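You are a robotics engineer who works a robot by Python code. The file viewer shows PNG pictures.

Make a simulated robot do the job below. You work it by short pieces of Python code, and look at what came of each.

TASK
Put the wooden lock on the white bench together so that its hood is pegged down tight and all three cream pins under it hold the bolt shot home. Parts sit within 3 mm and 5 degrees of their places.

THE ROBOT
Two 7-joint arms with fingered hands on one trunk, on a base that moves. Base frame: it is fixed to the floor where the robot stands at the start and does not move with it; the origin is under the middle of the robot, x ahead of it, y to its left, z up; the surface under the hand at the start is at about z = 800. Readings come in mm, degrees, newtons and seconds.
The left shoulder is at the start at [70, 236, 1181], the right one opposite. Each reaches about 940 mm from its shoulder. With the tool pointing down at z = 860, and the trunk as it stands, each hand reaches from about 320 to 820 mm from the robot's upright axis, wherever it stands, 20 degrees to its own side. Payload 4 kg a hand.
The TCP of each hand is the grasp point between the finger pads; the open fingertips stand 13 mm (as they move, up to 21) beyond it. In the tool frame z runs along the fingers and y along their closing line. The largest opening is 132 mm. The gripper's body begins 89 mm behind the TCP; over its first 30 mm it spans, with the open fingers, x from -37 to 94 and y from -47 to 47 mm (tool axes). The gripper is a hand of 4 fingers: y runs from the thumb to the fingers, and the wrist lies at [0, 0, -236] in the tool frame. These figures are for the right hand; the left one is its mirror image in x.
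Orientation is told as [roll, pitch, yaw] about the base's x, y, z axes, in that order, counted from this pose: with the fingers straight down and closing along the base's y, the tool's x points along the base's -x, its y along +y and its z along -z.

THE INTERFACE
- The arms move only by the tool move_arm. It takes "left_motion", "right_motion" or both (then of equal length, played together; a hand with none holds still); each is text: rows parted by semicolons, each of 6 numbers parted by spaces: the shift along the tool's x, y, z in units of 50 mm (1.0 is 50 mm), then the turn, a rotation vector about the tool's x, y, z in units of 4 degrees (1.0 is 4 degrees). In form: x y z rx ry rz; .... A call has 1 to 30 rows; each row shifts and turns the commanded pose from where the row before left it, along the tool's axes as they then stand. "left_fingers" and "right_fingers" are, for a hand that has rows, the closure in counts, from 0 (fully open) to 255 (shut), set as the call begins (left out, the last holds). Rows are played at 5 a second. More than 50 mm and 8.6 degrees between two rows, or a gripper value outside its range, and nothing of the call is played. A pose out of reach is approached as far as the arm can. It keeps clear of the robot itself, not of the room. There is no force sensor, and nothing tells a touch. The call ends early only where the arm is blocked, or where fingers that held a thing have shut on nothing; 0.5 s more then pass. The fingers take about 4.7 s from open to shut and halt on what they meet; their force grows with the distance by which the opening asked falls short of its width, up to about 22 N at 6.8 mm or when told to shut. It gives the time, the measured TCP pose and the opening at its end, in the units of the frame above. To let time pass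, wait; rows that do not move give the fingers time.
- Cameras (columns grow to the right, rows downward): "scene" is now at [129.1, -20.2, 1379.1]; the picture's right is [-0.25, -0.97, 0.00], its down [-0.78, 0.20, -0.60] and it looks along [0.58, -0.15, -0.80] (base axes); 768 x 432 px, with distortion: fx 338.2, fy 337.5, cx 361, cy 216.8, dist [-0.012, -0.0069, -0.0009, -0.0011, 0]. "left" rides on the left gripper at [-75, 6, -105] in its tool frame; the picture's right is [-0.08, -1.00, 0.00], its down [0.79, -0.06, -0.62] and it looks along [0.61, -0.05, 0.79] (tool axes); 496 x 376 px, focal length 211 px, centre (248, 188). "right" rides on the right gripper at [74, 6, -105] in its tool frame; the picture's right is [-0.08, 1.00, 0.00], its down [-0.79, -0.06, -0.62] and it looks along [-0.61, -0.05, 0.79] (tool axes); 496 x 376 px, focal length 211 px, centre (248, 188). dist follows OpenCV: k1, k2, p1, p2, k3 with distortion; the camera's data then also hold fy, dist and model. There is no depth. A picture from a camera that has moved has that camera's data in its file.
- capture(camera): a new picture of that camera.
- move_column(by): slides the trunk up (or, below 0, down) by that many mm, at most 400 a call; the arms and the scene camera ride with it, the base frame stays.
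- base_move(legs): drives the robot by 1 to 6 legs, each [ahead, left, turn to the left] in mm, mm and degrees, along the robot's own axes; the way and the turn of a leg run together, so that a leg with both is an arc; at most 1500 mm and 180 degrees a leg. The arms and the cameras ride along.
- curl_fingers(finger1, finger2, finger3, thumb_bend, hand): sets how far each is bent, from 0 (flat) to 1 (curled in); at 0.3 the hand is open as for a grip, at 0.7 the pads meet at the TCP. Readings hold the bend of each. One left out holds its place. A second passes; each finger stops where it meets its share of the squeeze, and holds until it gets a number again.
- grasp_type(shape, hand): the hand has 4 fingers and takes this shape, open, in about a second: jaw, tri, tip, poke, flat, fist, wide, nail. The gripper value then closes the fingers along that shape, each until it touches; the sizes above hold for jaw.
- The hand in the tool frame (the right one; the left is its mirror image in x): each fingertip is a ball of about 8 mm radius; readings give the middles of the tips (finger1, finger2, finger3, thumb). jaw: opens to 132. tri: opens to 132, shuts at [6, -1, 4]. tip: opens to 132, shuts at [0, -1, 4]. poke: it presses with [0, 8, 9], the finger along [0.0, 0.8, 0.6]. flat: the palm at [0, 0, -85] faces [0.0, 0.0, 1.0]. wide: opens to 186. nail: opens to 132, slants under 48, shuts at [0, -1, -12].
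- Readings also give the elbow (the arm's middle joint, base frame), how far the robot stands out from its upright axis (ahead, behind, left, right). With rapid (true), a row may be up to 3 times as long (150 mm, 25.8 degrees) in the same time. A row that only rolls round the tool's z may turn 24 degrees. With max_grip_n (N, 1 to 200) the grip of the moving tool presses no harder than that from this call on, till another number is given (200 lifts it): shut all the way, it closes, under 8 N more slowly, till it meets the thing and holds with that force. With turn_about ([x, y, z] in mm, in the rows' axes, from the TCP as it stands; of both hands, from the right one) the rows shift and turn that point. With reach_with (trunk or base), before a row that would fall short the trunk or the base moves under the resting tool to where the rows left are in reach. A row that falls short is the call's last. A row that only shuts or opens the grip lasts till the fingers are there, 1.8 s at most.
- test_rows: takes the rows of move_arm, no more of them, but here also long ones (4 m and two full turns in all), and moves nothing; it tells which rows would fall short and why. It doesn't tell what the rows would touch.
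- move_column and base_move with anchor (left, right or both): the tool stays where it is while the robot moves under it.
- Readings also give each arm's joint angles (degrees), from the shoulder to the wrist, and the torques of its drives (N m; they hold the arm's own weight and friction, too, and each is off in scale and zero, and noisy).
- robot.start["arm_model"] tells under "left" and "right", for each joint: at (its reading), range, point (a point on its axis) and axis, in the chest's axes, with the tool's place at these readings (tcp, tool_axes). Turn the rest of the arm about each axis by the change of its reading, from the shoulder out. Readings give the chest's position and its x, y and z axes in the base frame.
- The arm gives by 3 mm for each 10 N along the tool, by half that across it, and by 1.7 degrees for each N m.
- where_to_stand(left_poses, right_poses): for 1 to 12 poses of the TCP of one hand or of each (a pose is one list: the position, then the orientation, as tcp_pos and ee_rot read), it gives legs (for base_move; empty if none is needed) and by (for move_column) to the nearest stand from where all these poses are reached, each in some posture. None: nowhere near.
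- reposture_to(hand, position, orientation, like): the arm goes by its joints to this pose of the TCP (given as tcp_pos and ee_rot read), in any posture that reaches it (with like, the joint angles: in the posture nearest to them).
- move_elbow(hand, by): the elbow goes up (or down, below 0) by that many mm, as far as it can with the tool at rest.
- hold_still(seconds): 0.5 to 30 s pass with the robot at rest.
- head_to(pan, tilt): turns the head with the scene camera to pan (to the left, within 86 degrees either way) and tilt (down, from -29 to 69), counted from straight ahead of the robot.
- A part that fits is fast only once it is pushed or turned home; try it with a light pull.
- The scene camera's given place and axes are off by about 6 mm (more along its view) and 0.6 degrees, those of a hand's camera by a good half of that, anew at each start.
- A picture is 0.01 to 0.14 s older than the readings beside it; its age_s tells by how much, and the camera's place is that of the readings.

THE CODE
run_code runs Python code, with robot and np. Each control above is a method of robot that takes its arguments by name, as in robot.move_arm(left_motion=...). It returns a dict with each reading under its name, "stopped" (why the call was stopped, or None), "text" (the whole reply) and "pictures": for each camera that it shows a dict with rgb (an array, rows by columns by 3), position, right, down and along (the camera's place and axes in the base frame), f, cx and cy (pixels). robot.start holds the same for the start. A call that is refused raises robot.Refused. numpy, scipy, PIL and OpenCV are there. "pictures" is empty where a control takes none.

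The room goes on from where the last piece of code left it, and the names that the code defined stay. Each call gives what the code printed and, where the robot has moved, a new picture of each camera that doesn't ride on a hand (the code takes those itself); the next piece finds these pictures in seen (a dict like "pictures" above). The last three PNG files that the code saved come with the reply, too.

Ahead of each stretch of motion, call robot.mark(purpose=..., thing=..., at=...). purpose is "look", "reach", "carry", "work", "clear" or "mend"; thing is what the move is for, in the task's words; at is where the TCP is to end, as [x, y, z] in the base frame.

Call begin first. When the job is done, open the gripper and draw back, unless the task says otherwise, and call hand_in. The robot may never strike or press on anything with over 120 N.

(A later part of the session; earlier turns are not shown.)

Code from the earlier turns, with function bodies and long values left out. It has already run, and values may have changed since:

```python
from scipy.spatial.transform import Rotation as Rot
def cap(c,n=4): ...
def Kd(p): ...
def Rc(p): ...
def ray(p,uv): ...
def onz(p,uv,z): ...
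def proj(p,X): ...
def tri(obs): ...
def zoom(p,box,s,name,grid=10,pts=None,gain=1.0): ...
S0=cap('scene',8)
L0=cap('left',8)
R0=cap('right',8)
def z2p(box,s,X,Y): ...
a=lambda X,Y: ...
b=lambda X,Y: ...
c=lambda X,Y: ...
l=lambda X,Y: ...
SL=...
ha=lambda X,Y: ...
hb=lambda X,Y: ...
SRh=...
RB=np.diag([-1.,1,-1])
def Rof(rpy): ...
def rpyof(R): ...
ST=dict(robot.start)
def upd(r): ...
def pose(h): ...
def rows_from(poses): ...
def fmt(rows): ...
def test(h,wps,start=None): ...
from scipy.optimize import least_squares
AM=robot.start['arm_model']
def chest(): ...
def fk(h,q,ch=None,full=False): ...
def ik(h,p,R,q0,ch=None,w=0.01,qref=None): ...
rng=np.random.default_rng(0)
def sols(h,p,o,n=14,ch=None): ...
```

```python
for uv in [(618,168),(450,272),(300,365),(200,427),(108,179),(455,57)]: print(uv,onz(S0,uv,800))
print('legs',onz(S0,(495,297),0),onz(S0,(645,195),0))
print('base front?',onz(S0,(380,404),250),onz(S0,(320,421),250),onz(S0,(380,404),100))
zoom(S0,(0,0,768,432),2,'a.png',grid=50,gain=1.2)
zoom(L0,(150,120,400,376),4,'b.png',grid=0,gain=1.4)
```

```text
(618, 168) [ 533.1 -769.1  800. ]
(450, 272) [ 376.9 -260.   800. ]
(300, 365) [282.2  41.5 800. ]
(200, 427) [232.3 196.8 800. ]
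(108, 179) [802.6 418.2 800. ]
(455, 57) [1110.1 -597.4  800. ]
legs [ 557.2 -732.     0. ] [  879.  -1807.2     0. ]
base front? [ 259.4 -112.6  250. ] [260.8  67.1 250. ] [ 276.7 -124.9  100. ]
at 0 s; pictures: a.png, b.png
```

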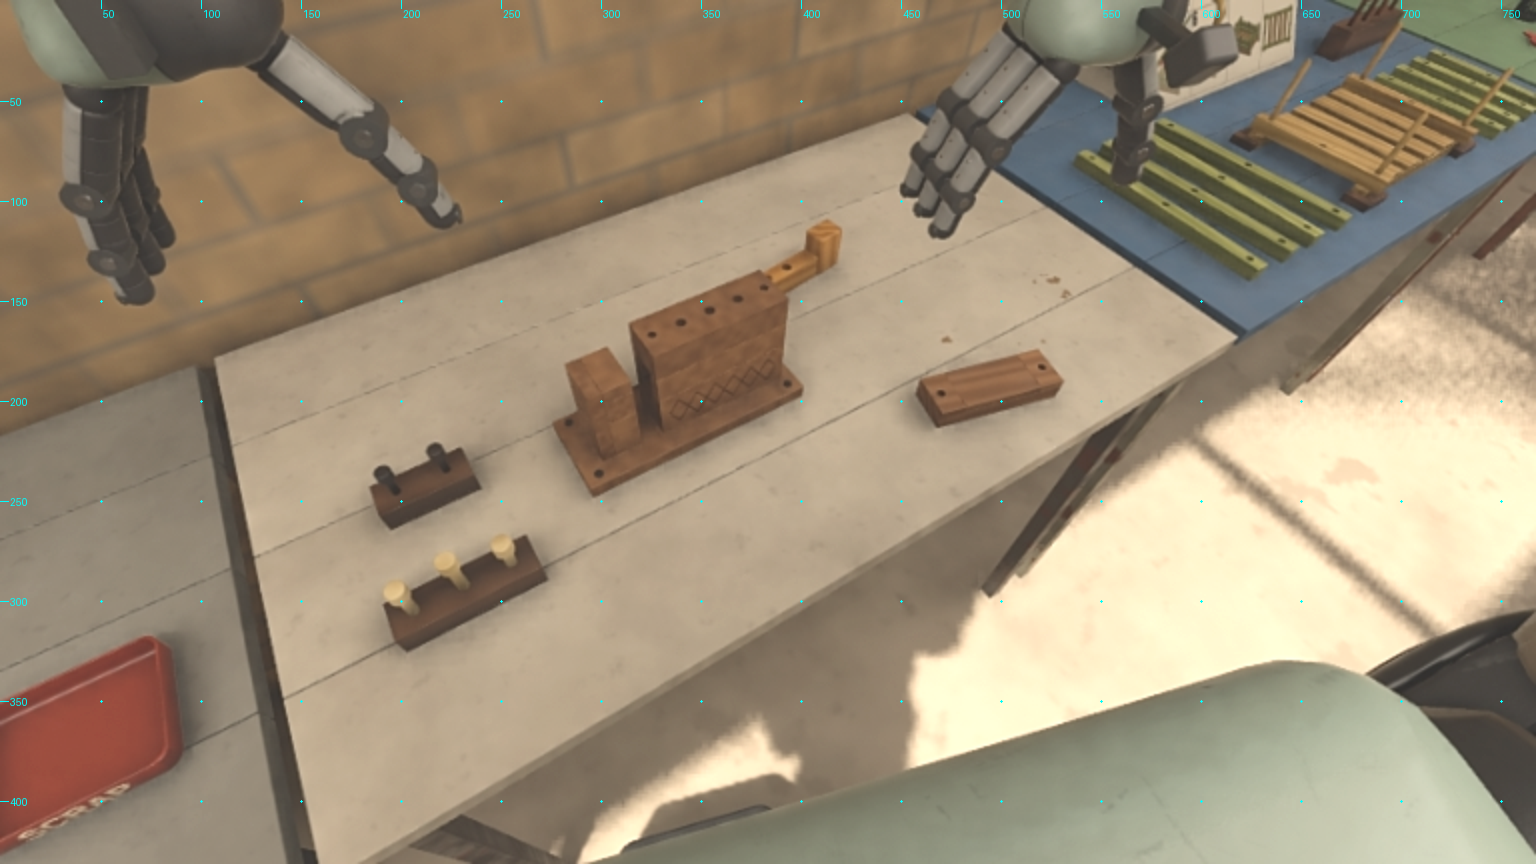

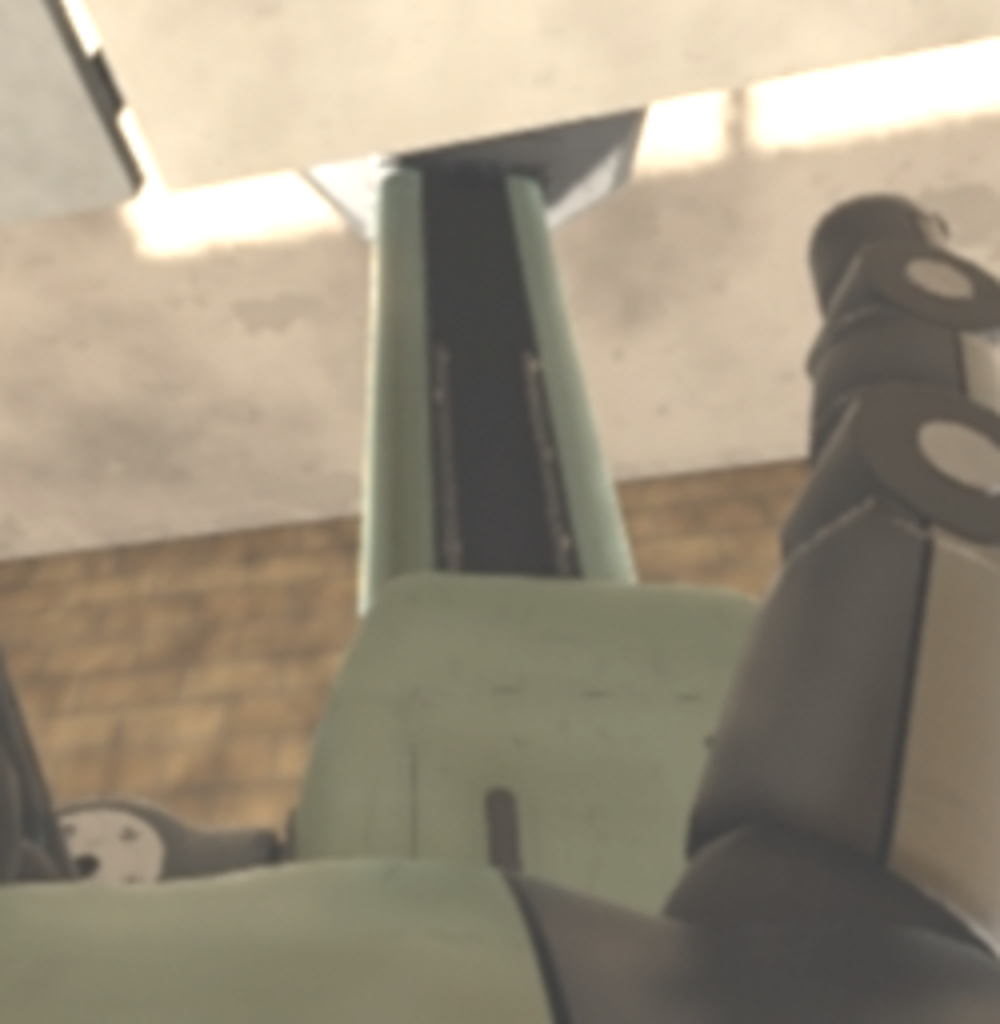

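```python
th=17.3; nn=np.array([np.cos(np.radians(th)),np.sin(np.radians(th)),0]); uu=np.array([-nn[1],nn[0],0]); zz=np.array([0,0,1.])
def virt(wps,n0,u0,dz=0,dth=0):
    Rz=Rot.from_euler('z',-dth,degrees=True).as_matrix()
    return [(Rz@np.array([p[0]-n0,p[1]-u0,p[2]-dz]),[0,0,y-dth]) for p,y in wps]
def Rw(y): return [([651,-449,1000],y+7),([651,-449,820],y+7),([651,-520,900],y+7),([528,-540,885],y),([528,-400,885],y),([528,-400,980],y),([375,-558,900],y-14),([375,-558,820],y-14),([375,-558,1000],y-14),([528,-296,1000],y),([528,-296,945],y)]
def Lw(y): return [([449,-35,980],y),([449,-35,850],y),([449,55,860],y),([449,55,1010],y),([528,-330,1010],y),([528,-330,935],y),([528,-330,1020],y),([580,34,850],y),([580,34,1020],y),([528,-358,1020],y),([528,-358,960],y)]
for n0,u0,dz in [(60,-270,0),(30,-270,0),(60,-270,80),(60,-270,-80)]:
    print('==',n0,u0,dz)
    for y in (90,-90):
        print('R',y,test('right',virt(Rw(y),n0,u0,dz)).split('\n')[0][:200])
        print('L',y,test('left',virt(Lw(y),n0,u0,dz)).split('\n')[0][:200])
```

```text
== 60 -270 0
R 90 right hand would fall short: row 1, 2, 3, 5, 6, 7, 8, 9, 10, 11 (row 1: joint 2, 5 at its end (1 is at the shoulder); short by 64.0 mm and 27.0 degrees; another posture of the arm reaches the last pos
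L 90 every row is in reach
R -90 right hand would fall short: row 1, 2, 3, 5, 6, 7, 8, 9, 10, 11 (row 1: joint 2, 5 at its end (1 is at the shoulder); short by 67.0 mm and 25.0 degrees; another posture of the arm reaches the last pos
L -90 left hand would fall short: row 1, 2, 3, 4, 5, 8, 9, 10 (row 1: joint 3, 7 at its end (1 is at the shoulder); short by 35.0 mm and 14.0 degrees; another posture of the arm reaches the last pose; with 
== 30 -270 0
R 90 right hand would fall short: row 1, 2, 3, 5, 6, 10, 11 (row 1: joint 2, 5 at its end (1 is at the shoulder); short by 95.0 mm and 37.0 degrees; another posture of the arm reaches the last pose; with r
L 90 every row is in reach
R -90 right hand would fall short: row 1, 2, 3, 5, 6, 7, 8, 9, 10, 11 (row 1: joint 2, 5 at its end (1 is at the shoulder); short by 98.0 mm and 33.0 degrees; another posture of the arm reaches the last pos
L -90 left hand would fall short: row 1, 2, 3, 4, 5, 8, 9, 10 (row 1: joint 3, 7 at its end (1 is at the shoulder); short by 40.0 mm and 16.0 degrees; another posture of the arm reaches the last pose; with 
== 60 -270 80
R 90 right hand would fall short: row 1, 2, 3, 5, 6, 9, 10, 11 (row 1: joint 1, 2, 5 at its end (1 is at the shoulder); short by 53.0 mm and 18.0 degrees; another posture of the arm reaches the last pose; 
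L 90 every row is in reach
R -90 right hand would fall short: row 1, 2, 3, 5, 6, 7, 8, 9, 10, 11 (row 1: joint 1, 2, 5 at its end (1 is at the shoulder); short by 53.0 mm and 15.0 degrees; another posture of the arm reaches the last 
L -90 left hand would fall short: row 1, 2, 3, 4, 5, 8, 9, 10 (row 1: joint 3, 7 at its end (1 is at the shoulder); short by 42.0 mm and 13.0 degrees; another posture of the arm reaches the last pose; with 
== 60 -270 -80
R 90 right hand would fall short: row 1, 2, 3, 5, 6, 7, 8, 9, 10, 11 (row 1: joint 2, 5 at its end (1 is at the shoulder); short by 87.0 mm and 43.0 degrees; another posture of the arm reaches the last pos
L 90 every row is in reach
R -90 right hand would fall short: row 1, 2, 3, 5, 6, 7, 8, 9, 10, 11 (row 1: joint 2, 5 at its end (1 is at the shoulder); short by 90.0 mm and 39.0 degrees; another posture of the arm reaches the last pos
L -90 left hand would fall short: row 1, 2, 3, 4, 5, 8, 9, 10 (row 1: joint 3, 7 at its end (1 is at the shoulder); short by 31.0 mm and 16.0 degrees; another posture of the arm reaches the last pose; with
at 0 s; pictures: scene
```

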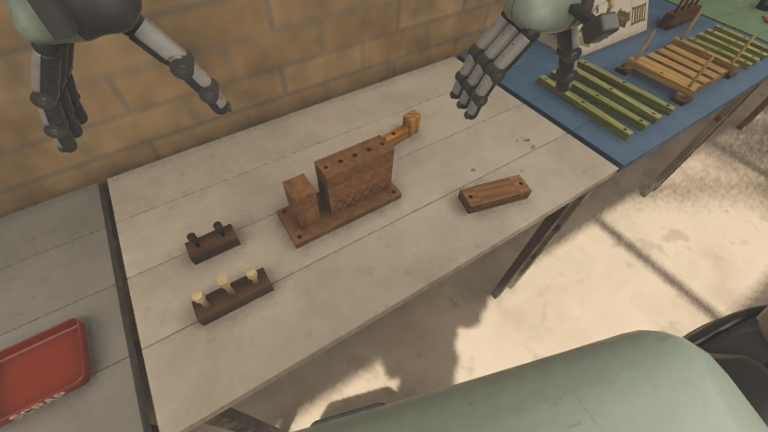

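```python
def margin(h,q):
    rg=np.array(AM[h]['range']); return np.minimum(q-rg[:,0],rg[:,1]-q)
def ikm(h,p,R,q0,ch=None):
    rg=np.array(AM[h]['range']); q0=np.clip(q0,rg[:,0]+.01,rg[:,1]-.01)
    def f(q):
        P_,Rt=fk(h,q,ch)
        return np.r_[P_-p,5*Rot.from_matrix(R.T@Rt).as_rotvec(degrees=True),8*np.exp(-margin(h,q)/15),0.01*(q-q0)]
    s=least_squares(f,q0,bounds=(rg[:,0],rg[:,1]),max_nfev=80)
    return s.x,np.linalg.norm(s.fun[:6])
for h,W,y,qs in [('right',Rw,90,[[90,40,50,60,40,-70,-120],[90,40,-50,60,-40,-70,-120],[140,25,116,90,83,50,0],[140,25,-116,90,-83,50,0]]),('right',Rw,-90,[[60,20,0,60,0,-90,0]]),('left',Lw,90,[ST['left_joint angles']])]:
  for q in qs:
    q=np.array(q,float);print(h,y,q)
    for p,o in virt(W(y),60,-270,0):
        q,e=ikm(h,p,Rof(o),q); print('   ',p,q,round(e,1),round(margin(h,q).min()),fk(h,q,None,True)[2][3])
```

```text
right 90 [  90.   40.   50.   60.   40.  -70. -120.]
    [ 591. -179. 1000.] [  88.9  -12.1  -24.3    2.    78.7 -115.   106.2] 112.3 0 [ 407.7 -150.8 1203.1]
    [ 591. -179.  820.] [ 76.9 -13.2   5.3   2.   84.  -83.  102. ] 79.8 0 [ 407.4 -160.1 1134.5]
    [ 591. -250.  900.] [  80.7   -4.5  -24.5    2.    84.  -115.    93.8] 92.5 0 [ 415.6 -196.2 1153.6]
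    [ 468. -270.  885.] [  74.5   -1.3  -23.5    2.    84.  -115.    97.4] 192.1 0 [ 412.3 -215.9 1116.2]
    [ 468. -130.  885.] [  74.1  -20.4  -28.8    2.    84.  -115.   117.2] 181.5 0 [ 385.9 -101.3 1119.9]
    [ 468. -130.  980.] [  82.6  -20.8  -26.7    2.    84.  -115.   117.2] 212.5 0 [ 391.   -99.9 1167.5]
    [ 315. -288.  900.] [  66.6    5.   -20.1    2.    84.  -115.   104.4] 321.6 0 [ 400.4 -255.6 1070.4]
    [ 315. -288.  820.] [  60.3    4.4  -18.9    2.    84.  -115.   104.4] 285.0 0 [ 386.6 -252.7 1035.1]
    [ 315. -288. 1000.] [  76.7    5.6  -22.     2.    84.  -115.   104.4] 366.9 0 [ 414.5 -258.6 1129.5]
    [ 468.  -26. 1000.] [  87.8  -23.   -15.3    2.    69.7 -115.   132.7] 201.3 0 [ 387.7  -93.  1199.4]
    [468. -26. 945.] [  81.   -23.   -19.1    2.    84.  -115.   118.9] 186.0 0 [ 386.7  -91.2 1161.1]
right 90 [  90.   40.  -50.   60.  -40.  -70. -120.]
    [ 591. -179. 1000.] [  37.2   -6.5   -1.7   95.9  -10.5 -115.  -172. ] 139.1 0 [ 303.7 -196.   925.2]
    [ 591. -179.  820.] [  28.    -6.2   -0.2   90.4  -13.  -115.  -172. ] 32.4 0 [ 260.  -198.7  890.9]
    [ 591. -250.  900.] [  31.3   -4.8    9.2   94.4  -22.1 -115.  -172. ] 86.8 0 [ 276.6 -212.2  901. ]
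    [ 468. -270.  885.] [   4.4   -6.9    9.9  127.   -19.1 -115.  -172. ] 106.5 0 [ 127.6 -200.   839. ]
    [ 468. -130.  885.] [   5.9   -1.7  -14.8  124.5   -0.5 -115.  -164.7] 101.6 0 [ 135.8 -217.9  839.1]
    [ 468. -130.  980.] [   7.9   -2.2  -14.8  131.7   -0.3 -115.  -164.8] 160.4 0 [ 148.  -215.   841.8]
    [ 315. -288.  900.] [ -16.2   -7.2   12.9  144.    -9.  -115.  -172. ] 122.1 0 [   3.1 -199.7  840.9]
    [ 315. -288.  820.] [ -20.2   -9.6   13.8  144.   -11.1 -115.  -172. ] 57.0 0 [ -20.  -185.8  848.1]
    [ 315. -288. 1000.] [  -9.4   -4.7   12.3  144.    -7.4 -115.  -172. ] 204.4 0 [  43.8 -214.5  834.1]
    [ 468.  -26. 1000.] [  16.1   -8.3  -26.7  122.2    0.  -115.  -152.1] 164.9 0 [ 191.7 -172.4  860.5]
    [468. -26. 945.] [  13.9   -7.2  -27.   119.5    0.  -115.  -152.1] 132.0 0 [ 179.6 -178.7  855. ]
right 90 [140.  25. 116.  90.  83.  50.   0.]
    [ 591. -179. 1000.] [133.2 -23.  147.   83.8  61.2  42.9  32.4] 17.9 0 [ 326.2 -116.4 1385.5]
    [ 591. -179.  820.] [113.2 -23.  147.   81.7  49.2  27.8  25.9] 24.6 0 [ 380.6 -116.4 1285.7]
    [ 591. -250.  900.] [122.8 -23.  141.5  90.6  52.6  29.6  19.3] 1.0 0 [ 358.8 -118.7 1337.8]
    [ 468. -270.  885.] [132.9 -23.  147.  118.4  42.9  19.3   6.9] 10.9 0 [ 327.2 -116.4 1384.3]
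    [ 468. -130.  885.] [127.6 -23.  147.  106.6  59.2  24.2  20.9] 100.1 0 [ 344.9 -116.4 1359.7]
    [ 468. -130.  980.] [140.  -23.  147.  105.2  65.1  36.9  27.9] 96.0 0 [ 300.5 -116.4 1414.2]
    [ 315. -288.  900.] [143.2 -23.  146.7 144.   37.2  11.9   3.6] 17.9 0 [ 286.7 -116.5 1427.1]
    [ 315. -288.  820.] [126.1 -23.  147.  143.3  40.   -6.7   4.2] 2.7 0 [ 349.7 -116.4 1352. ]
    [ 315. -288. 1000.] [165.6 -23.  147.  144.   33.2  33.5   2.7] 17.5 0 [ 176.9 -116.4 1490.9]
    [ 468.  -26. 1000.] [129.4 -23.  147.   77.1  84.   41.8  59.1] 147.2 0 [ 339.3 -116.4 1368. ]
    [468. -26. 945.] [118.5 -23.  147.   65.8  84.   42.2  66.1] 149.5 0 [ 369.6 -116.4 1314.1]
right 90 [ 140.   25. -116.   90.  -83.   50.    0.]
    [ 591. -179. 1000.] [ 127.8   20.9 -130.4   86.9  -67.1   36.2  -36.3] 0.1 17 [ 346.1 -337.8 1369.1]
    [ 591. -179.  820.] [ 104.6   23.8 -124.5   84.4  -62.8   15.9  -36.6] 0.1 21 [ 392.5 -352.9 1246.5]
    [ 591. -250.  900.] [ 116.    31.6 -128.3   88.1  -66.7   22.7  -43.3] 0.1 17 [ 356.5 -397.2 1298.9]
    [ 468. -270.  885.] [ 121.1   47.6 -128.4  117.2  -68.    11.7  -25.1] 0.1 16 [ 296.4 -476.5 1294.6]
    [ 468. -130.  885.] [ 118.4   26.4 -123.8  115.2  -61.3   14.6   -5.1] 0.0 23 [ 362.5 -367.4 1319.5]
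    [ 468. -130.  980.] [ 132.6   26.1 -124.2  115.8  -61.8   28.3   -4.7] 0.0 22 [ 320.5 -365.6 1387. ]
    [ 315. -288.  900.] [ 128.5   65.3 -127.4  144.   -77.     9.6   -1.5] 15.6 0 [ 213.6 -541.5 1270.9]
    [ 315. -288.  820.] [ 112.1   65.  -128.6  142.8  -71.4   -8.6   -2.8] 1.0 1 [ 234.2 -541.  1226.5]
    [ 315. -288. 1000.] [ 153.1   62.1 -130.6  144.   -79.7   31.2   -1.5] 13.9 0 [ 171.5 -532.3 1335.7]
    [ 468.  -26. 1000.] [ 133.2   10.9 -120.1  107.2  -57.6   34.6    5. ] 0.0 26 [ 333.4 -275.1 1406.8]
    [468. -26. 945.] [ 126.    10.6 -120.5  108.   -57.4   26.8    5.5] 0.0 26 [ 360.  -273.8 1371.8]
right -90 [ 60.  20.   0.  60.   0. -90.   0.]
    [ 591. -179. 1000.] [  37.2   -3.8   -5.    96.4    0.  -115.    -0.7] 137.9 0 [ 304.4 -210.7  923.9]
    [ 591. -179.  820.] [  28.    -2.9   -5.6   90.8    0.2 -115.    -0.8] 30.9 0 [ 260.6 -215.6  889.6]
    [ 591. -250.  900.] [  30.3    0.8    1.3   95.8    0.  -115.    -8.5] 81.9 0 [ 272.3 -241.7  896.9]
    [ 468. -270.  885.] [   3.5    0.3    4.8  127.4    0.1 -115.    -4.9] 103.0 0 [ 122.6 -241.1  836.4]
    [ 468. -130.  885.] [   5.9   -1.5  -14.9  124.5    0.1 -115.    14.9] 101.6 0 [ 136.  -219.1  839.1]
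    [ 468. -130.  980.] [   7.9   -2.1  -14.9  131.7    0.1 -115.    15. ] 160.4 0 [ 148.1 -215.8  841.8]
    [ 315. -288.  900.] [ -17.1   -2.8   10.9  144.     1.  -115.     2. ] 121.5 0 [  -2.4 -225.4  840.2]
    [ 315. -288.  820.] [ -21.5   -3.    10.1  144.     1.8 -115.     2. ] 56.0 0 [ -28.6 -223.6  846.9]
    [ 315. -288. 1000.] [ -10.    -1.7   11.5  144.     0.5 -115.     2.1] 204.0 0 [  40.3 -232.2  833.7]
    [ 468.  -26. 1000.] [  16.1   -8.3  -26.8  122.3    0.1 -115.    27.8] 164.9 0 [ 191.7 -172.5  860.5]
    [468. -26. 945.] [  13.9   -7.2  -27.1  119.5    0.1 -115.    27.8] 132.0 0 [ 179.6 -178.9  855. ]
left 90 [ 147.9   23.4 -116.2  100.   -83.7   51.  -113.2]
    [389. 235. 980.] [ 141.2   47.8 -128.3  134.6  -69.2   24.7   -9.9] 0.3 9 [ 243.1  475.3 1365. ]
    [389. 235. 850.] [ 116.3   48.9 -126.6  132.4  -66.8    2.   -11.6] 0.2 12 [ 300.3  479.7 1273.9]
    [389. 325. 860.] [ 122.2   65.1 -130.8  130.   -73.3    3.   -29.3] 0.3 11 [ 223.2  539.6 1253.5]
    [ 389.  325. 1010.] [ 153.3   59.3 -137.9  130.5  -79.8   27.7  -29.2] 0.6 4 [ 178.7  522.7 1345.1]
    [ 468.  -60. 1010.] [ 132.5   -1.3 -117.1   96.1  -57.1   39.4    8.8] 0.1 22 [ 335.3  198.7 1404.9]
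    [468. -60. 935.] [ 122.7   -1.8 -117.6   97.1  -57.6   29.     9.3] 0.1 21 [ 369.5  196.  1356. ]
    [ 468.  -60. 1020.] [ 133.8   -1.3 -117.2   95.8  -57.    40.8    8.6] 0.1 22 [ 330.3  198.7 1410.7]
    [520. 304. 850.] [ 113.2   46.9 -127.4  103.1  -67.1   10.8  -36.8] 0.1 17 [ 312.5  471.3 1264.4]
    [ 520.  304. 1020.] [ 138.9   41.4 -135.2  103.   -73.7   31.6  -38.2] 0.2 10 [ 267.9  447.9 1373.6]
    [ 468.  -88. 1020.] [ 132.9   -5.4 -116.2   91.3  -57.8   42.     8.9] 0.1 18 [ 331.   173.6 1404.6]
    [468. -88. 960.] [ 125.1   -5.6 -116.2   92.6  -58.3   33.6    9.6] 0.1 17 [ 358.7  172.4 1367. ]
at 0 s; pictures: none, as the robot has not moved
```

```python
V={'S0':S0,'L0':L0,'R0':R0}
for k,p in V.items(): p['st']=dict(ST); p['stand']=0; p['cam']={'S':'scene','L':'left','R':'right'}[k[0]]
def view(k,n=6):
    cam={'S':'scene','L':'left','R':'right'}[k[0]]
    p=cap(cam,n); p['st']=dict(ST); p['stand']=1; p['cam']=cam; V[k]=p; return p
robot.mark(purpose='reach',thing='bolt',at=[626,-417,1127])
r=upd(robot.base_move(legs=[[52.6,-267.8,17.2]])); print(r['text'])
robot.mark(purpose='look',thing='wooden lock',at=ST['right_tcp_pos'])
r=upd(robot.head_to(pan=0,tilt=50)); print(r['text'])
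S1=view('S1');L1=view('L1');R1=view('R1')
zoom(S1,(100,80,600,330),3,'a.png',grid=0,gain=1.3)
zoom(L1,(0,0,496,376),2,'b.png',grid=0)
zoom(R1,(0,0,496,376),3,'c.png',grid=0)
```

```text
time_s: 2.4
left_tcp_pos: [500.1, 5.6, 1171.2]
left_ee_rot: [0.1, 0.2, 17.0]
left_finger_gap: 131.6
left_shape: jaw
left_bend: [0.3, 0.3, 0.3, 0.3]
left_fingertips: [[-23.5, 74.1, 5.6], [-0.5, 74.1, 5.0], [22.2, 74.4, 4.9], [-0.2, -75.7, 4.2]]
left_joint angles: [147.9, 23.3, -116.3, 99.9, -83.7, 51.0, -113.3]
left_joint torques: [17.32, -0.55, 5.18, -5.1, -0.11, -0.03, 0.1]
left_elbow: [235.5, 151.3, 1453.0]
right_tcp_pos: [626.8, -422.0, 1126.1]
right_ee_rot: [0.1, 0.0, 17.1]
right_finger_gap: 132.1
right_shape: jaw
right_bend: [0.3, 0.3, 0.3, 0.3]
right_fingertips: [[22.6, 74.2, 6.0], [-0.2, 73.3, 5.3], [-23.3, 74.1, 5.0], [-0.2, -75.6, 3.3]]
right_joint angles: [-16.5, 144.0, 30.6, 109.0, -71.3, 48.4, 50.7]
right_joint torques: [12.5, 4.81, 5.33, -6.17, 0.06, -0.02, -0.02]
right_elbow: [383.9, -612.9, 1453.1]
trunk travel left (down, up): [-661.0, 279.0]
robot x, y, heading: [91.9, -256.4, 17.1]
stands out: [568.0, 288.0, 421.0, 512.0]
chest position: [95.1, -256.2, 1182.2]
chest axes: [[0.9563, 0.2924, -0.0033], [-0.2924, 0.9563, 0.0015], [0.0036, -0.0005, 1.0]]
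head pan, tilt: [-14.5, 53.1]
time_s: 3.5
left_tcp_pos: [498.7, 6.5, 1171.4]
left_ee_rot: [0.1, 0.1, 17.0]
left_finger_gap: 131.6
left_shape: jaw
left_bend: [0.3, 0.3, 0.3, 0.3]
left_fingertips: [[-23.5, 74.1, 5.6], [-0.5, 74.1, 5.0], [22.2, 74.4, 4.9], [-0.2, -75.7, 4.2]]
left_joint angles: [148.0, 23.4, -116.2, 100.0, -83.8, 51.0, -113.3]
left_joint torques: [16.69, -0.87, 5.09, -5.34, -0.01, -0.04, 0.03]
left_elbow: [235.5, 151.3, 1453.0]
right_tcp_pos: [626.6, -421.6, 1126.6]
right_ee_rot: [0.1, 0.0, 17.1]
right_finger_gap: 132.1
right_shape: jaw
right_bend: [0.3, 0.3, 0.3, 0.3]
right_fingertips: [[22.6, 74.2, 6.0], [-0.2, 73.3, 5.3], [-23.3, 74.1, 5.0], [-0.2, -75.6, 3.3]]
right_joint angles: [-16.4, 144.0, 30.6, 109.0, -71.3, 48.4, 50.7]
right_joint torques: [11.77, 5.57, 5.05, -6.58, 0.05, -0.04, -0.07]
right_elbow: [384.2, -612.0, 1453.7]
trunk travel left (down, up): [-661.0, 279.0]
robot x, y, heading: [91.9, -256.4, 17.1]
stands out: [567.0, 288.0, 422.0, 511.0]
chest position: [95.3, -256.6, 1181.5]
chest axes: [[0.9562, 0.2926, -0.0029], [-0.2926, 0.9562, 0.0006], [0.003, 0.0003, 1.0]]
head pan, tilt: [0.0, 50.1]
at 4 s; pictures: scene, a.png, b.png, c.png
```

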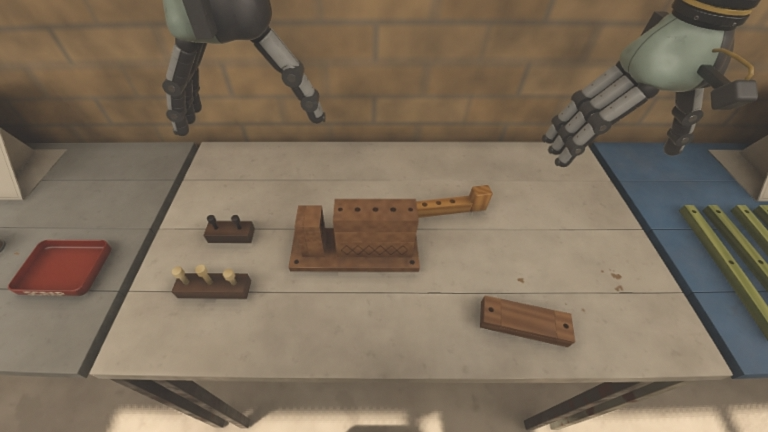

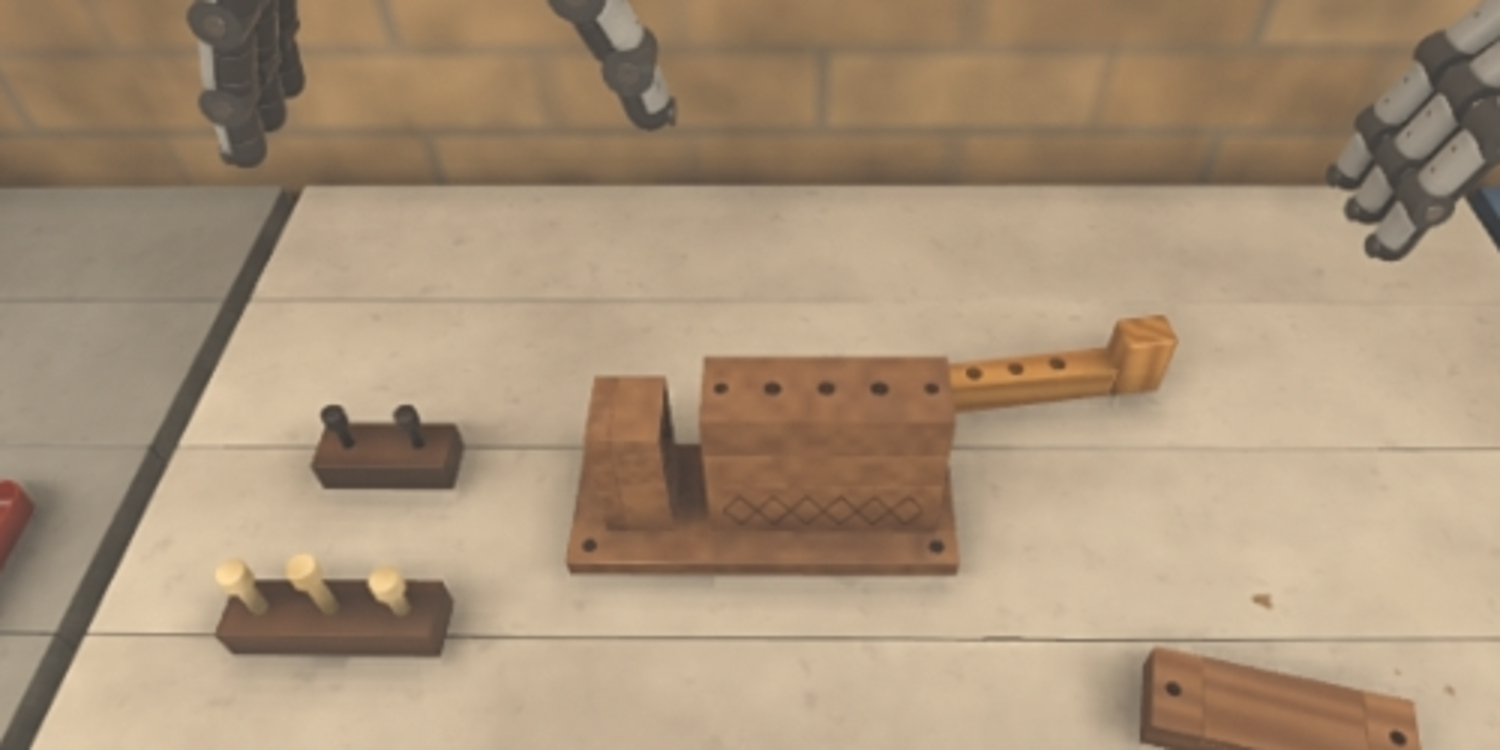

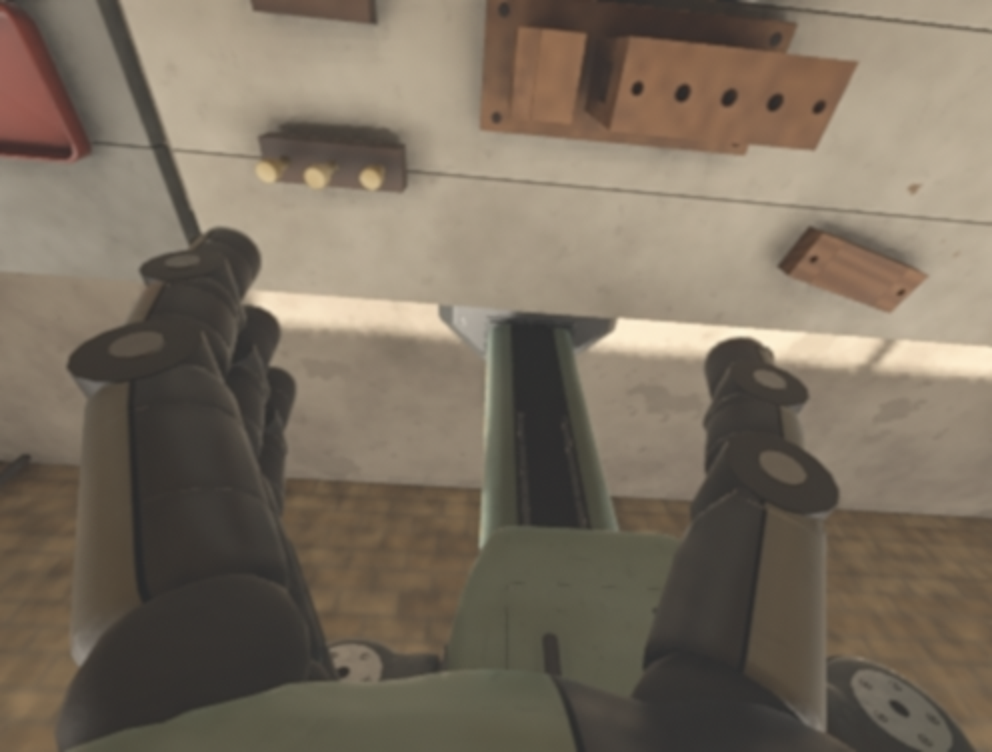

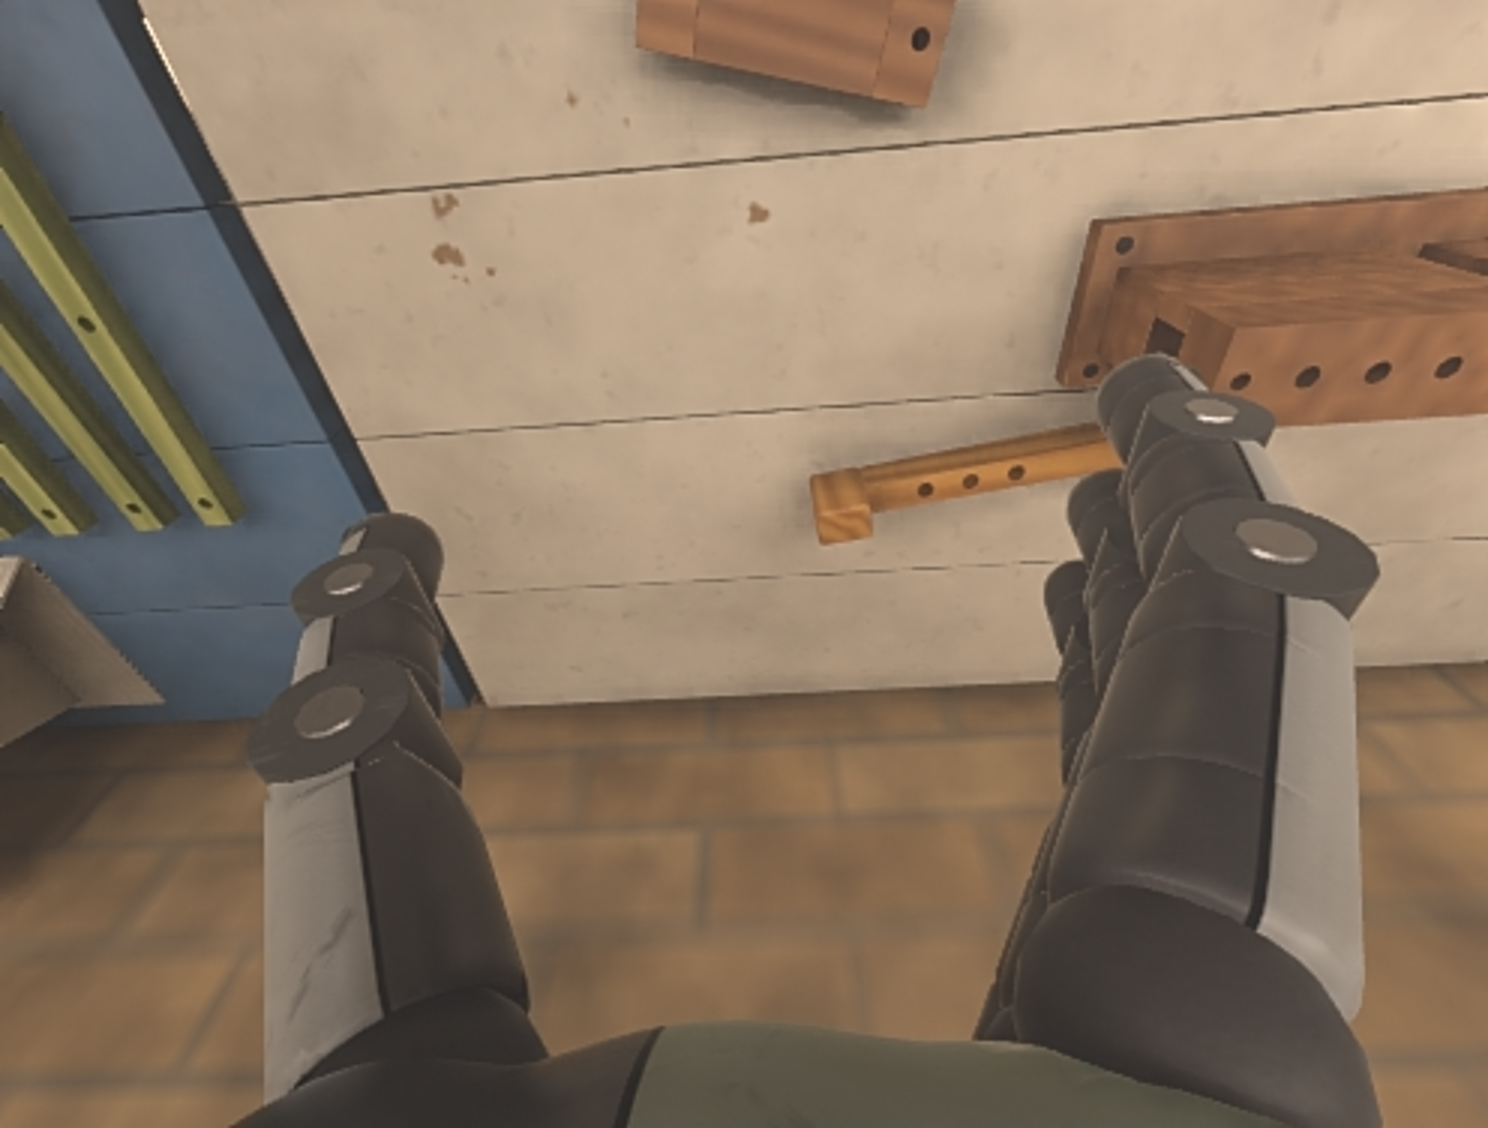

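```python
zoom(S1,(280,175,500,280),7,'a.png',gain=1.4)
zoom(R1,(260,50,496,190),7,'b.png',gain=1.3)
zoom(L1,(230,0,480,165),6,'c.png',gain=1.3)
for k,p in V.items():
    if p['cam']!='scene':
        h=p['cam'];R=Rof(p['st'][h+'_ee_rot']);print(k,R.T@(p['position']-p['st'][h+'_tcp_pos']),np.round(Rot.from_matrix(R.T@Rc(p)).as_rotvec(degrees=True),2).tolist())
```

```text
L0 [ -75.8    6.2 -106.4] [-28.84, 31.26, -90.55]
R0 [  74.1    4.2 -105.2] [-28.88, -31.11, 90.69]
L1 [ -75.6    5.7 -105.5] [-28.94, 31.39, -90.52]
R1 [  74.5    5.7 -104.4] [-28.72, -31.21, 90.68]
at 4 s; pictures: a.png, b.png, c.png
```

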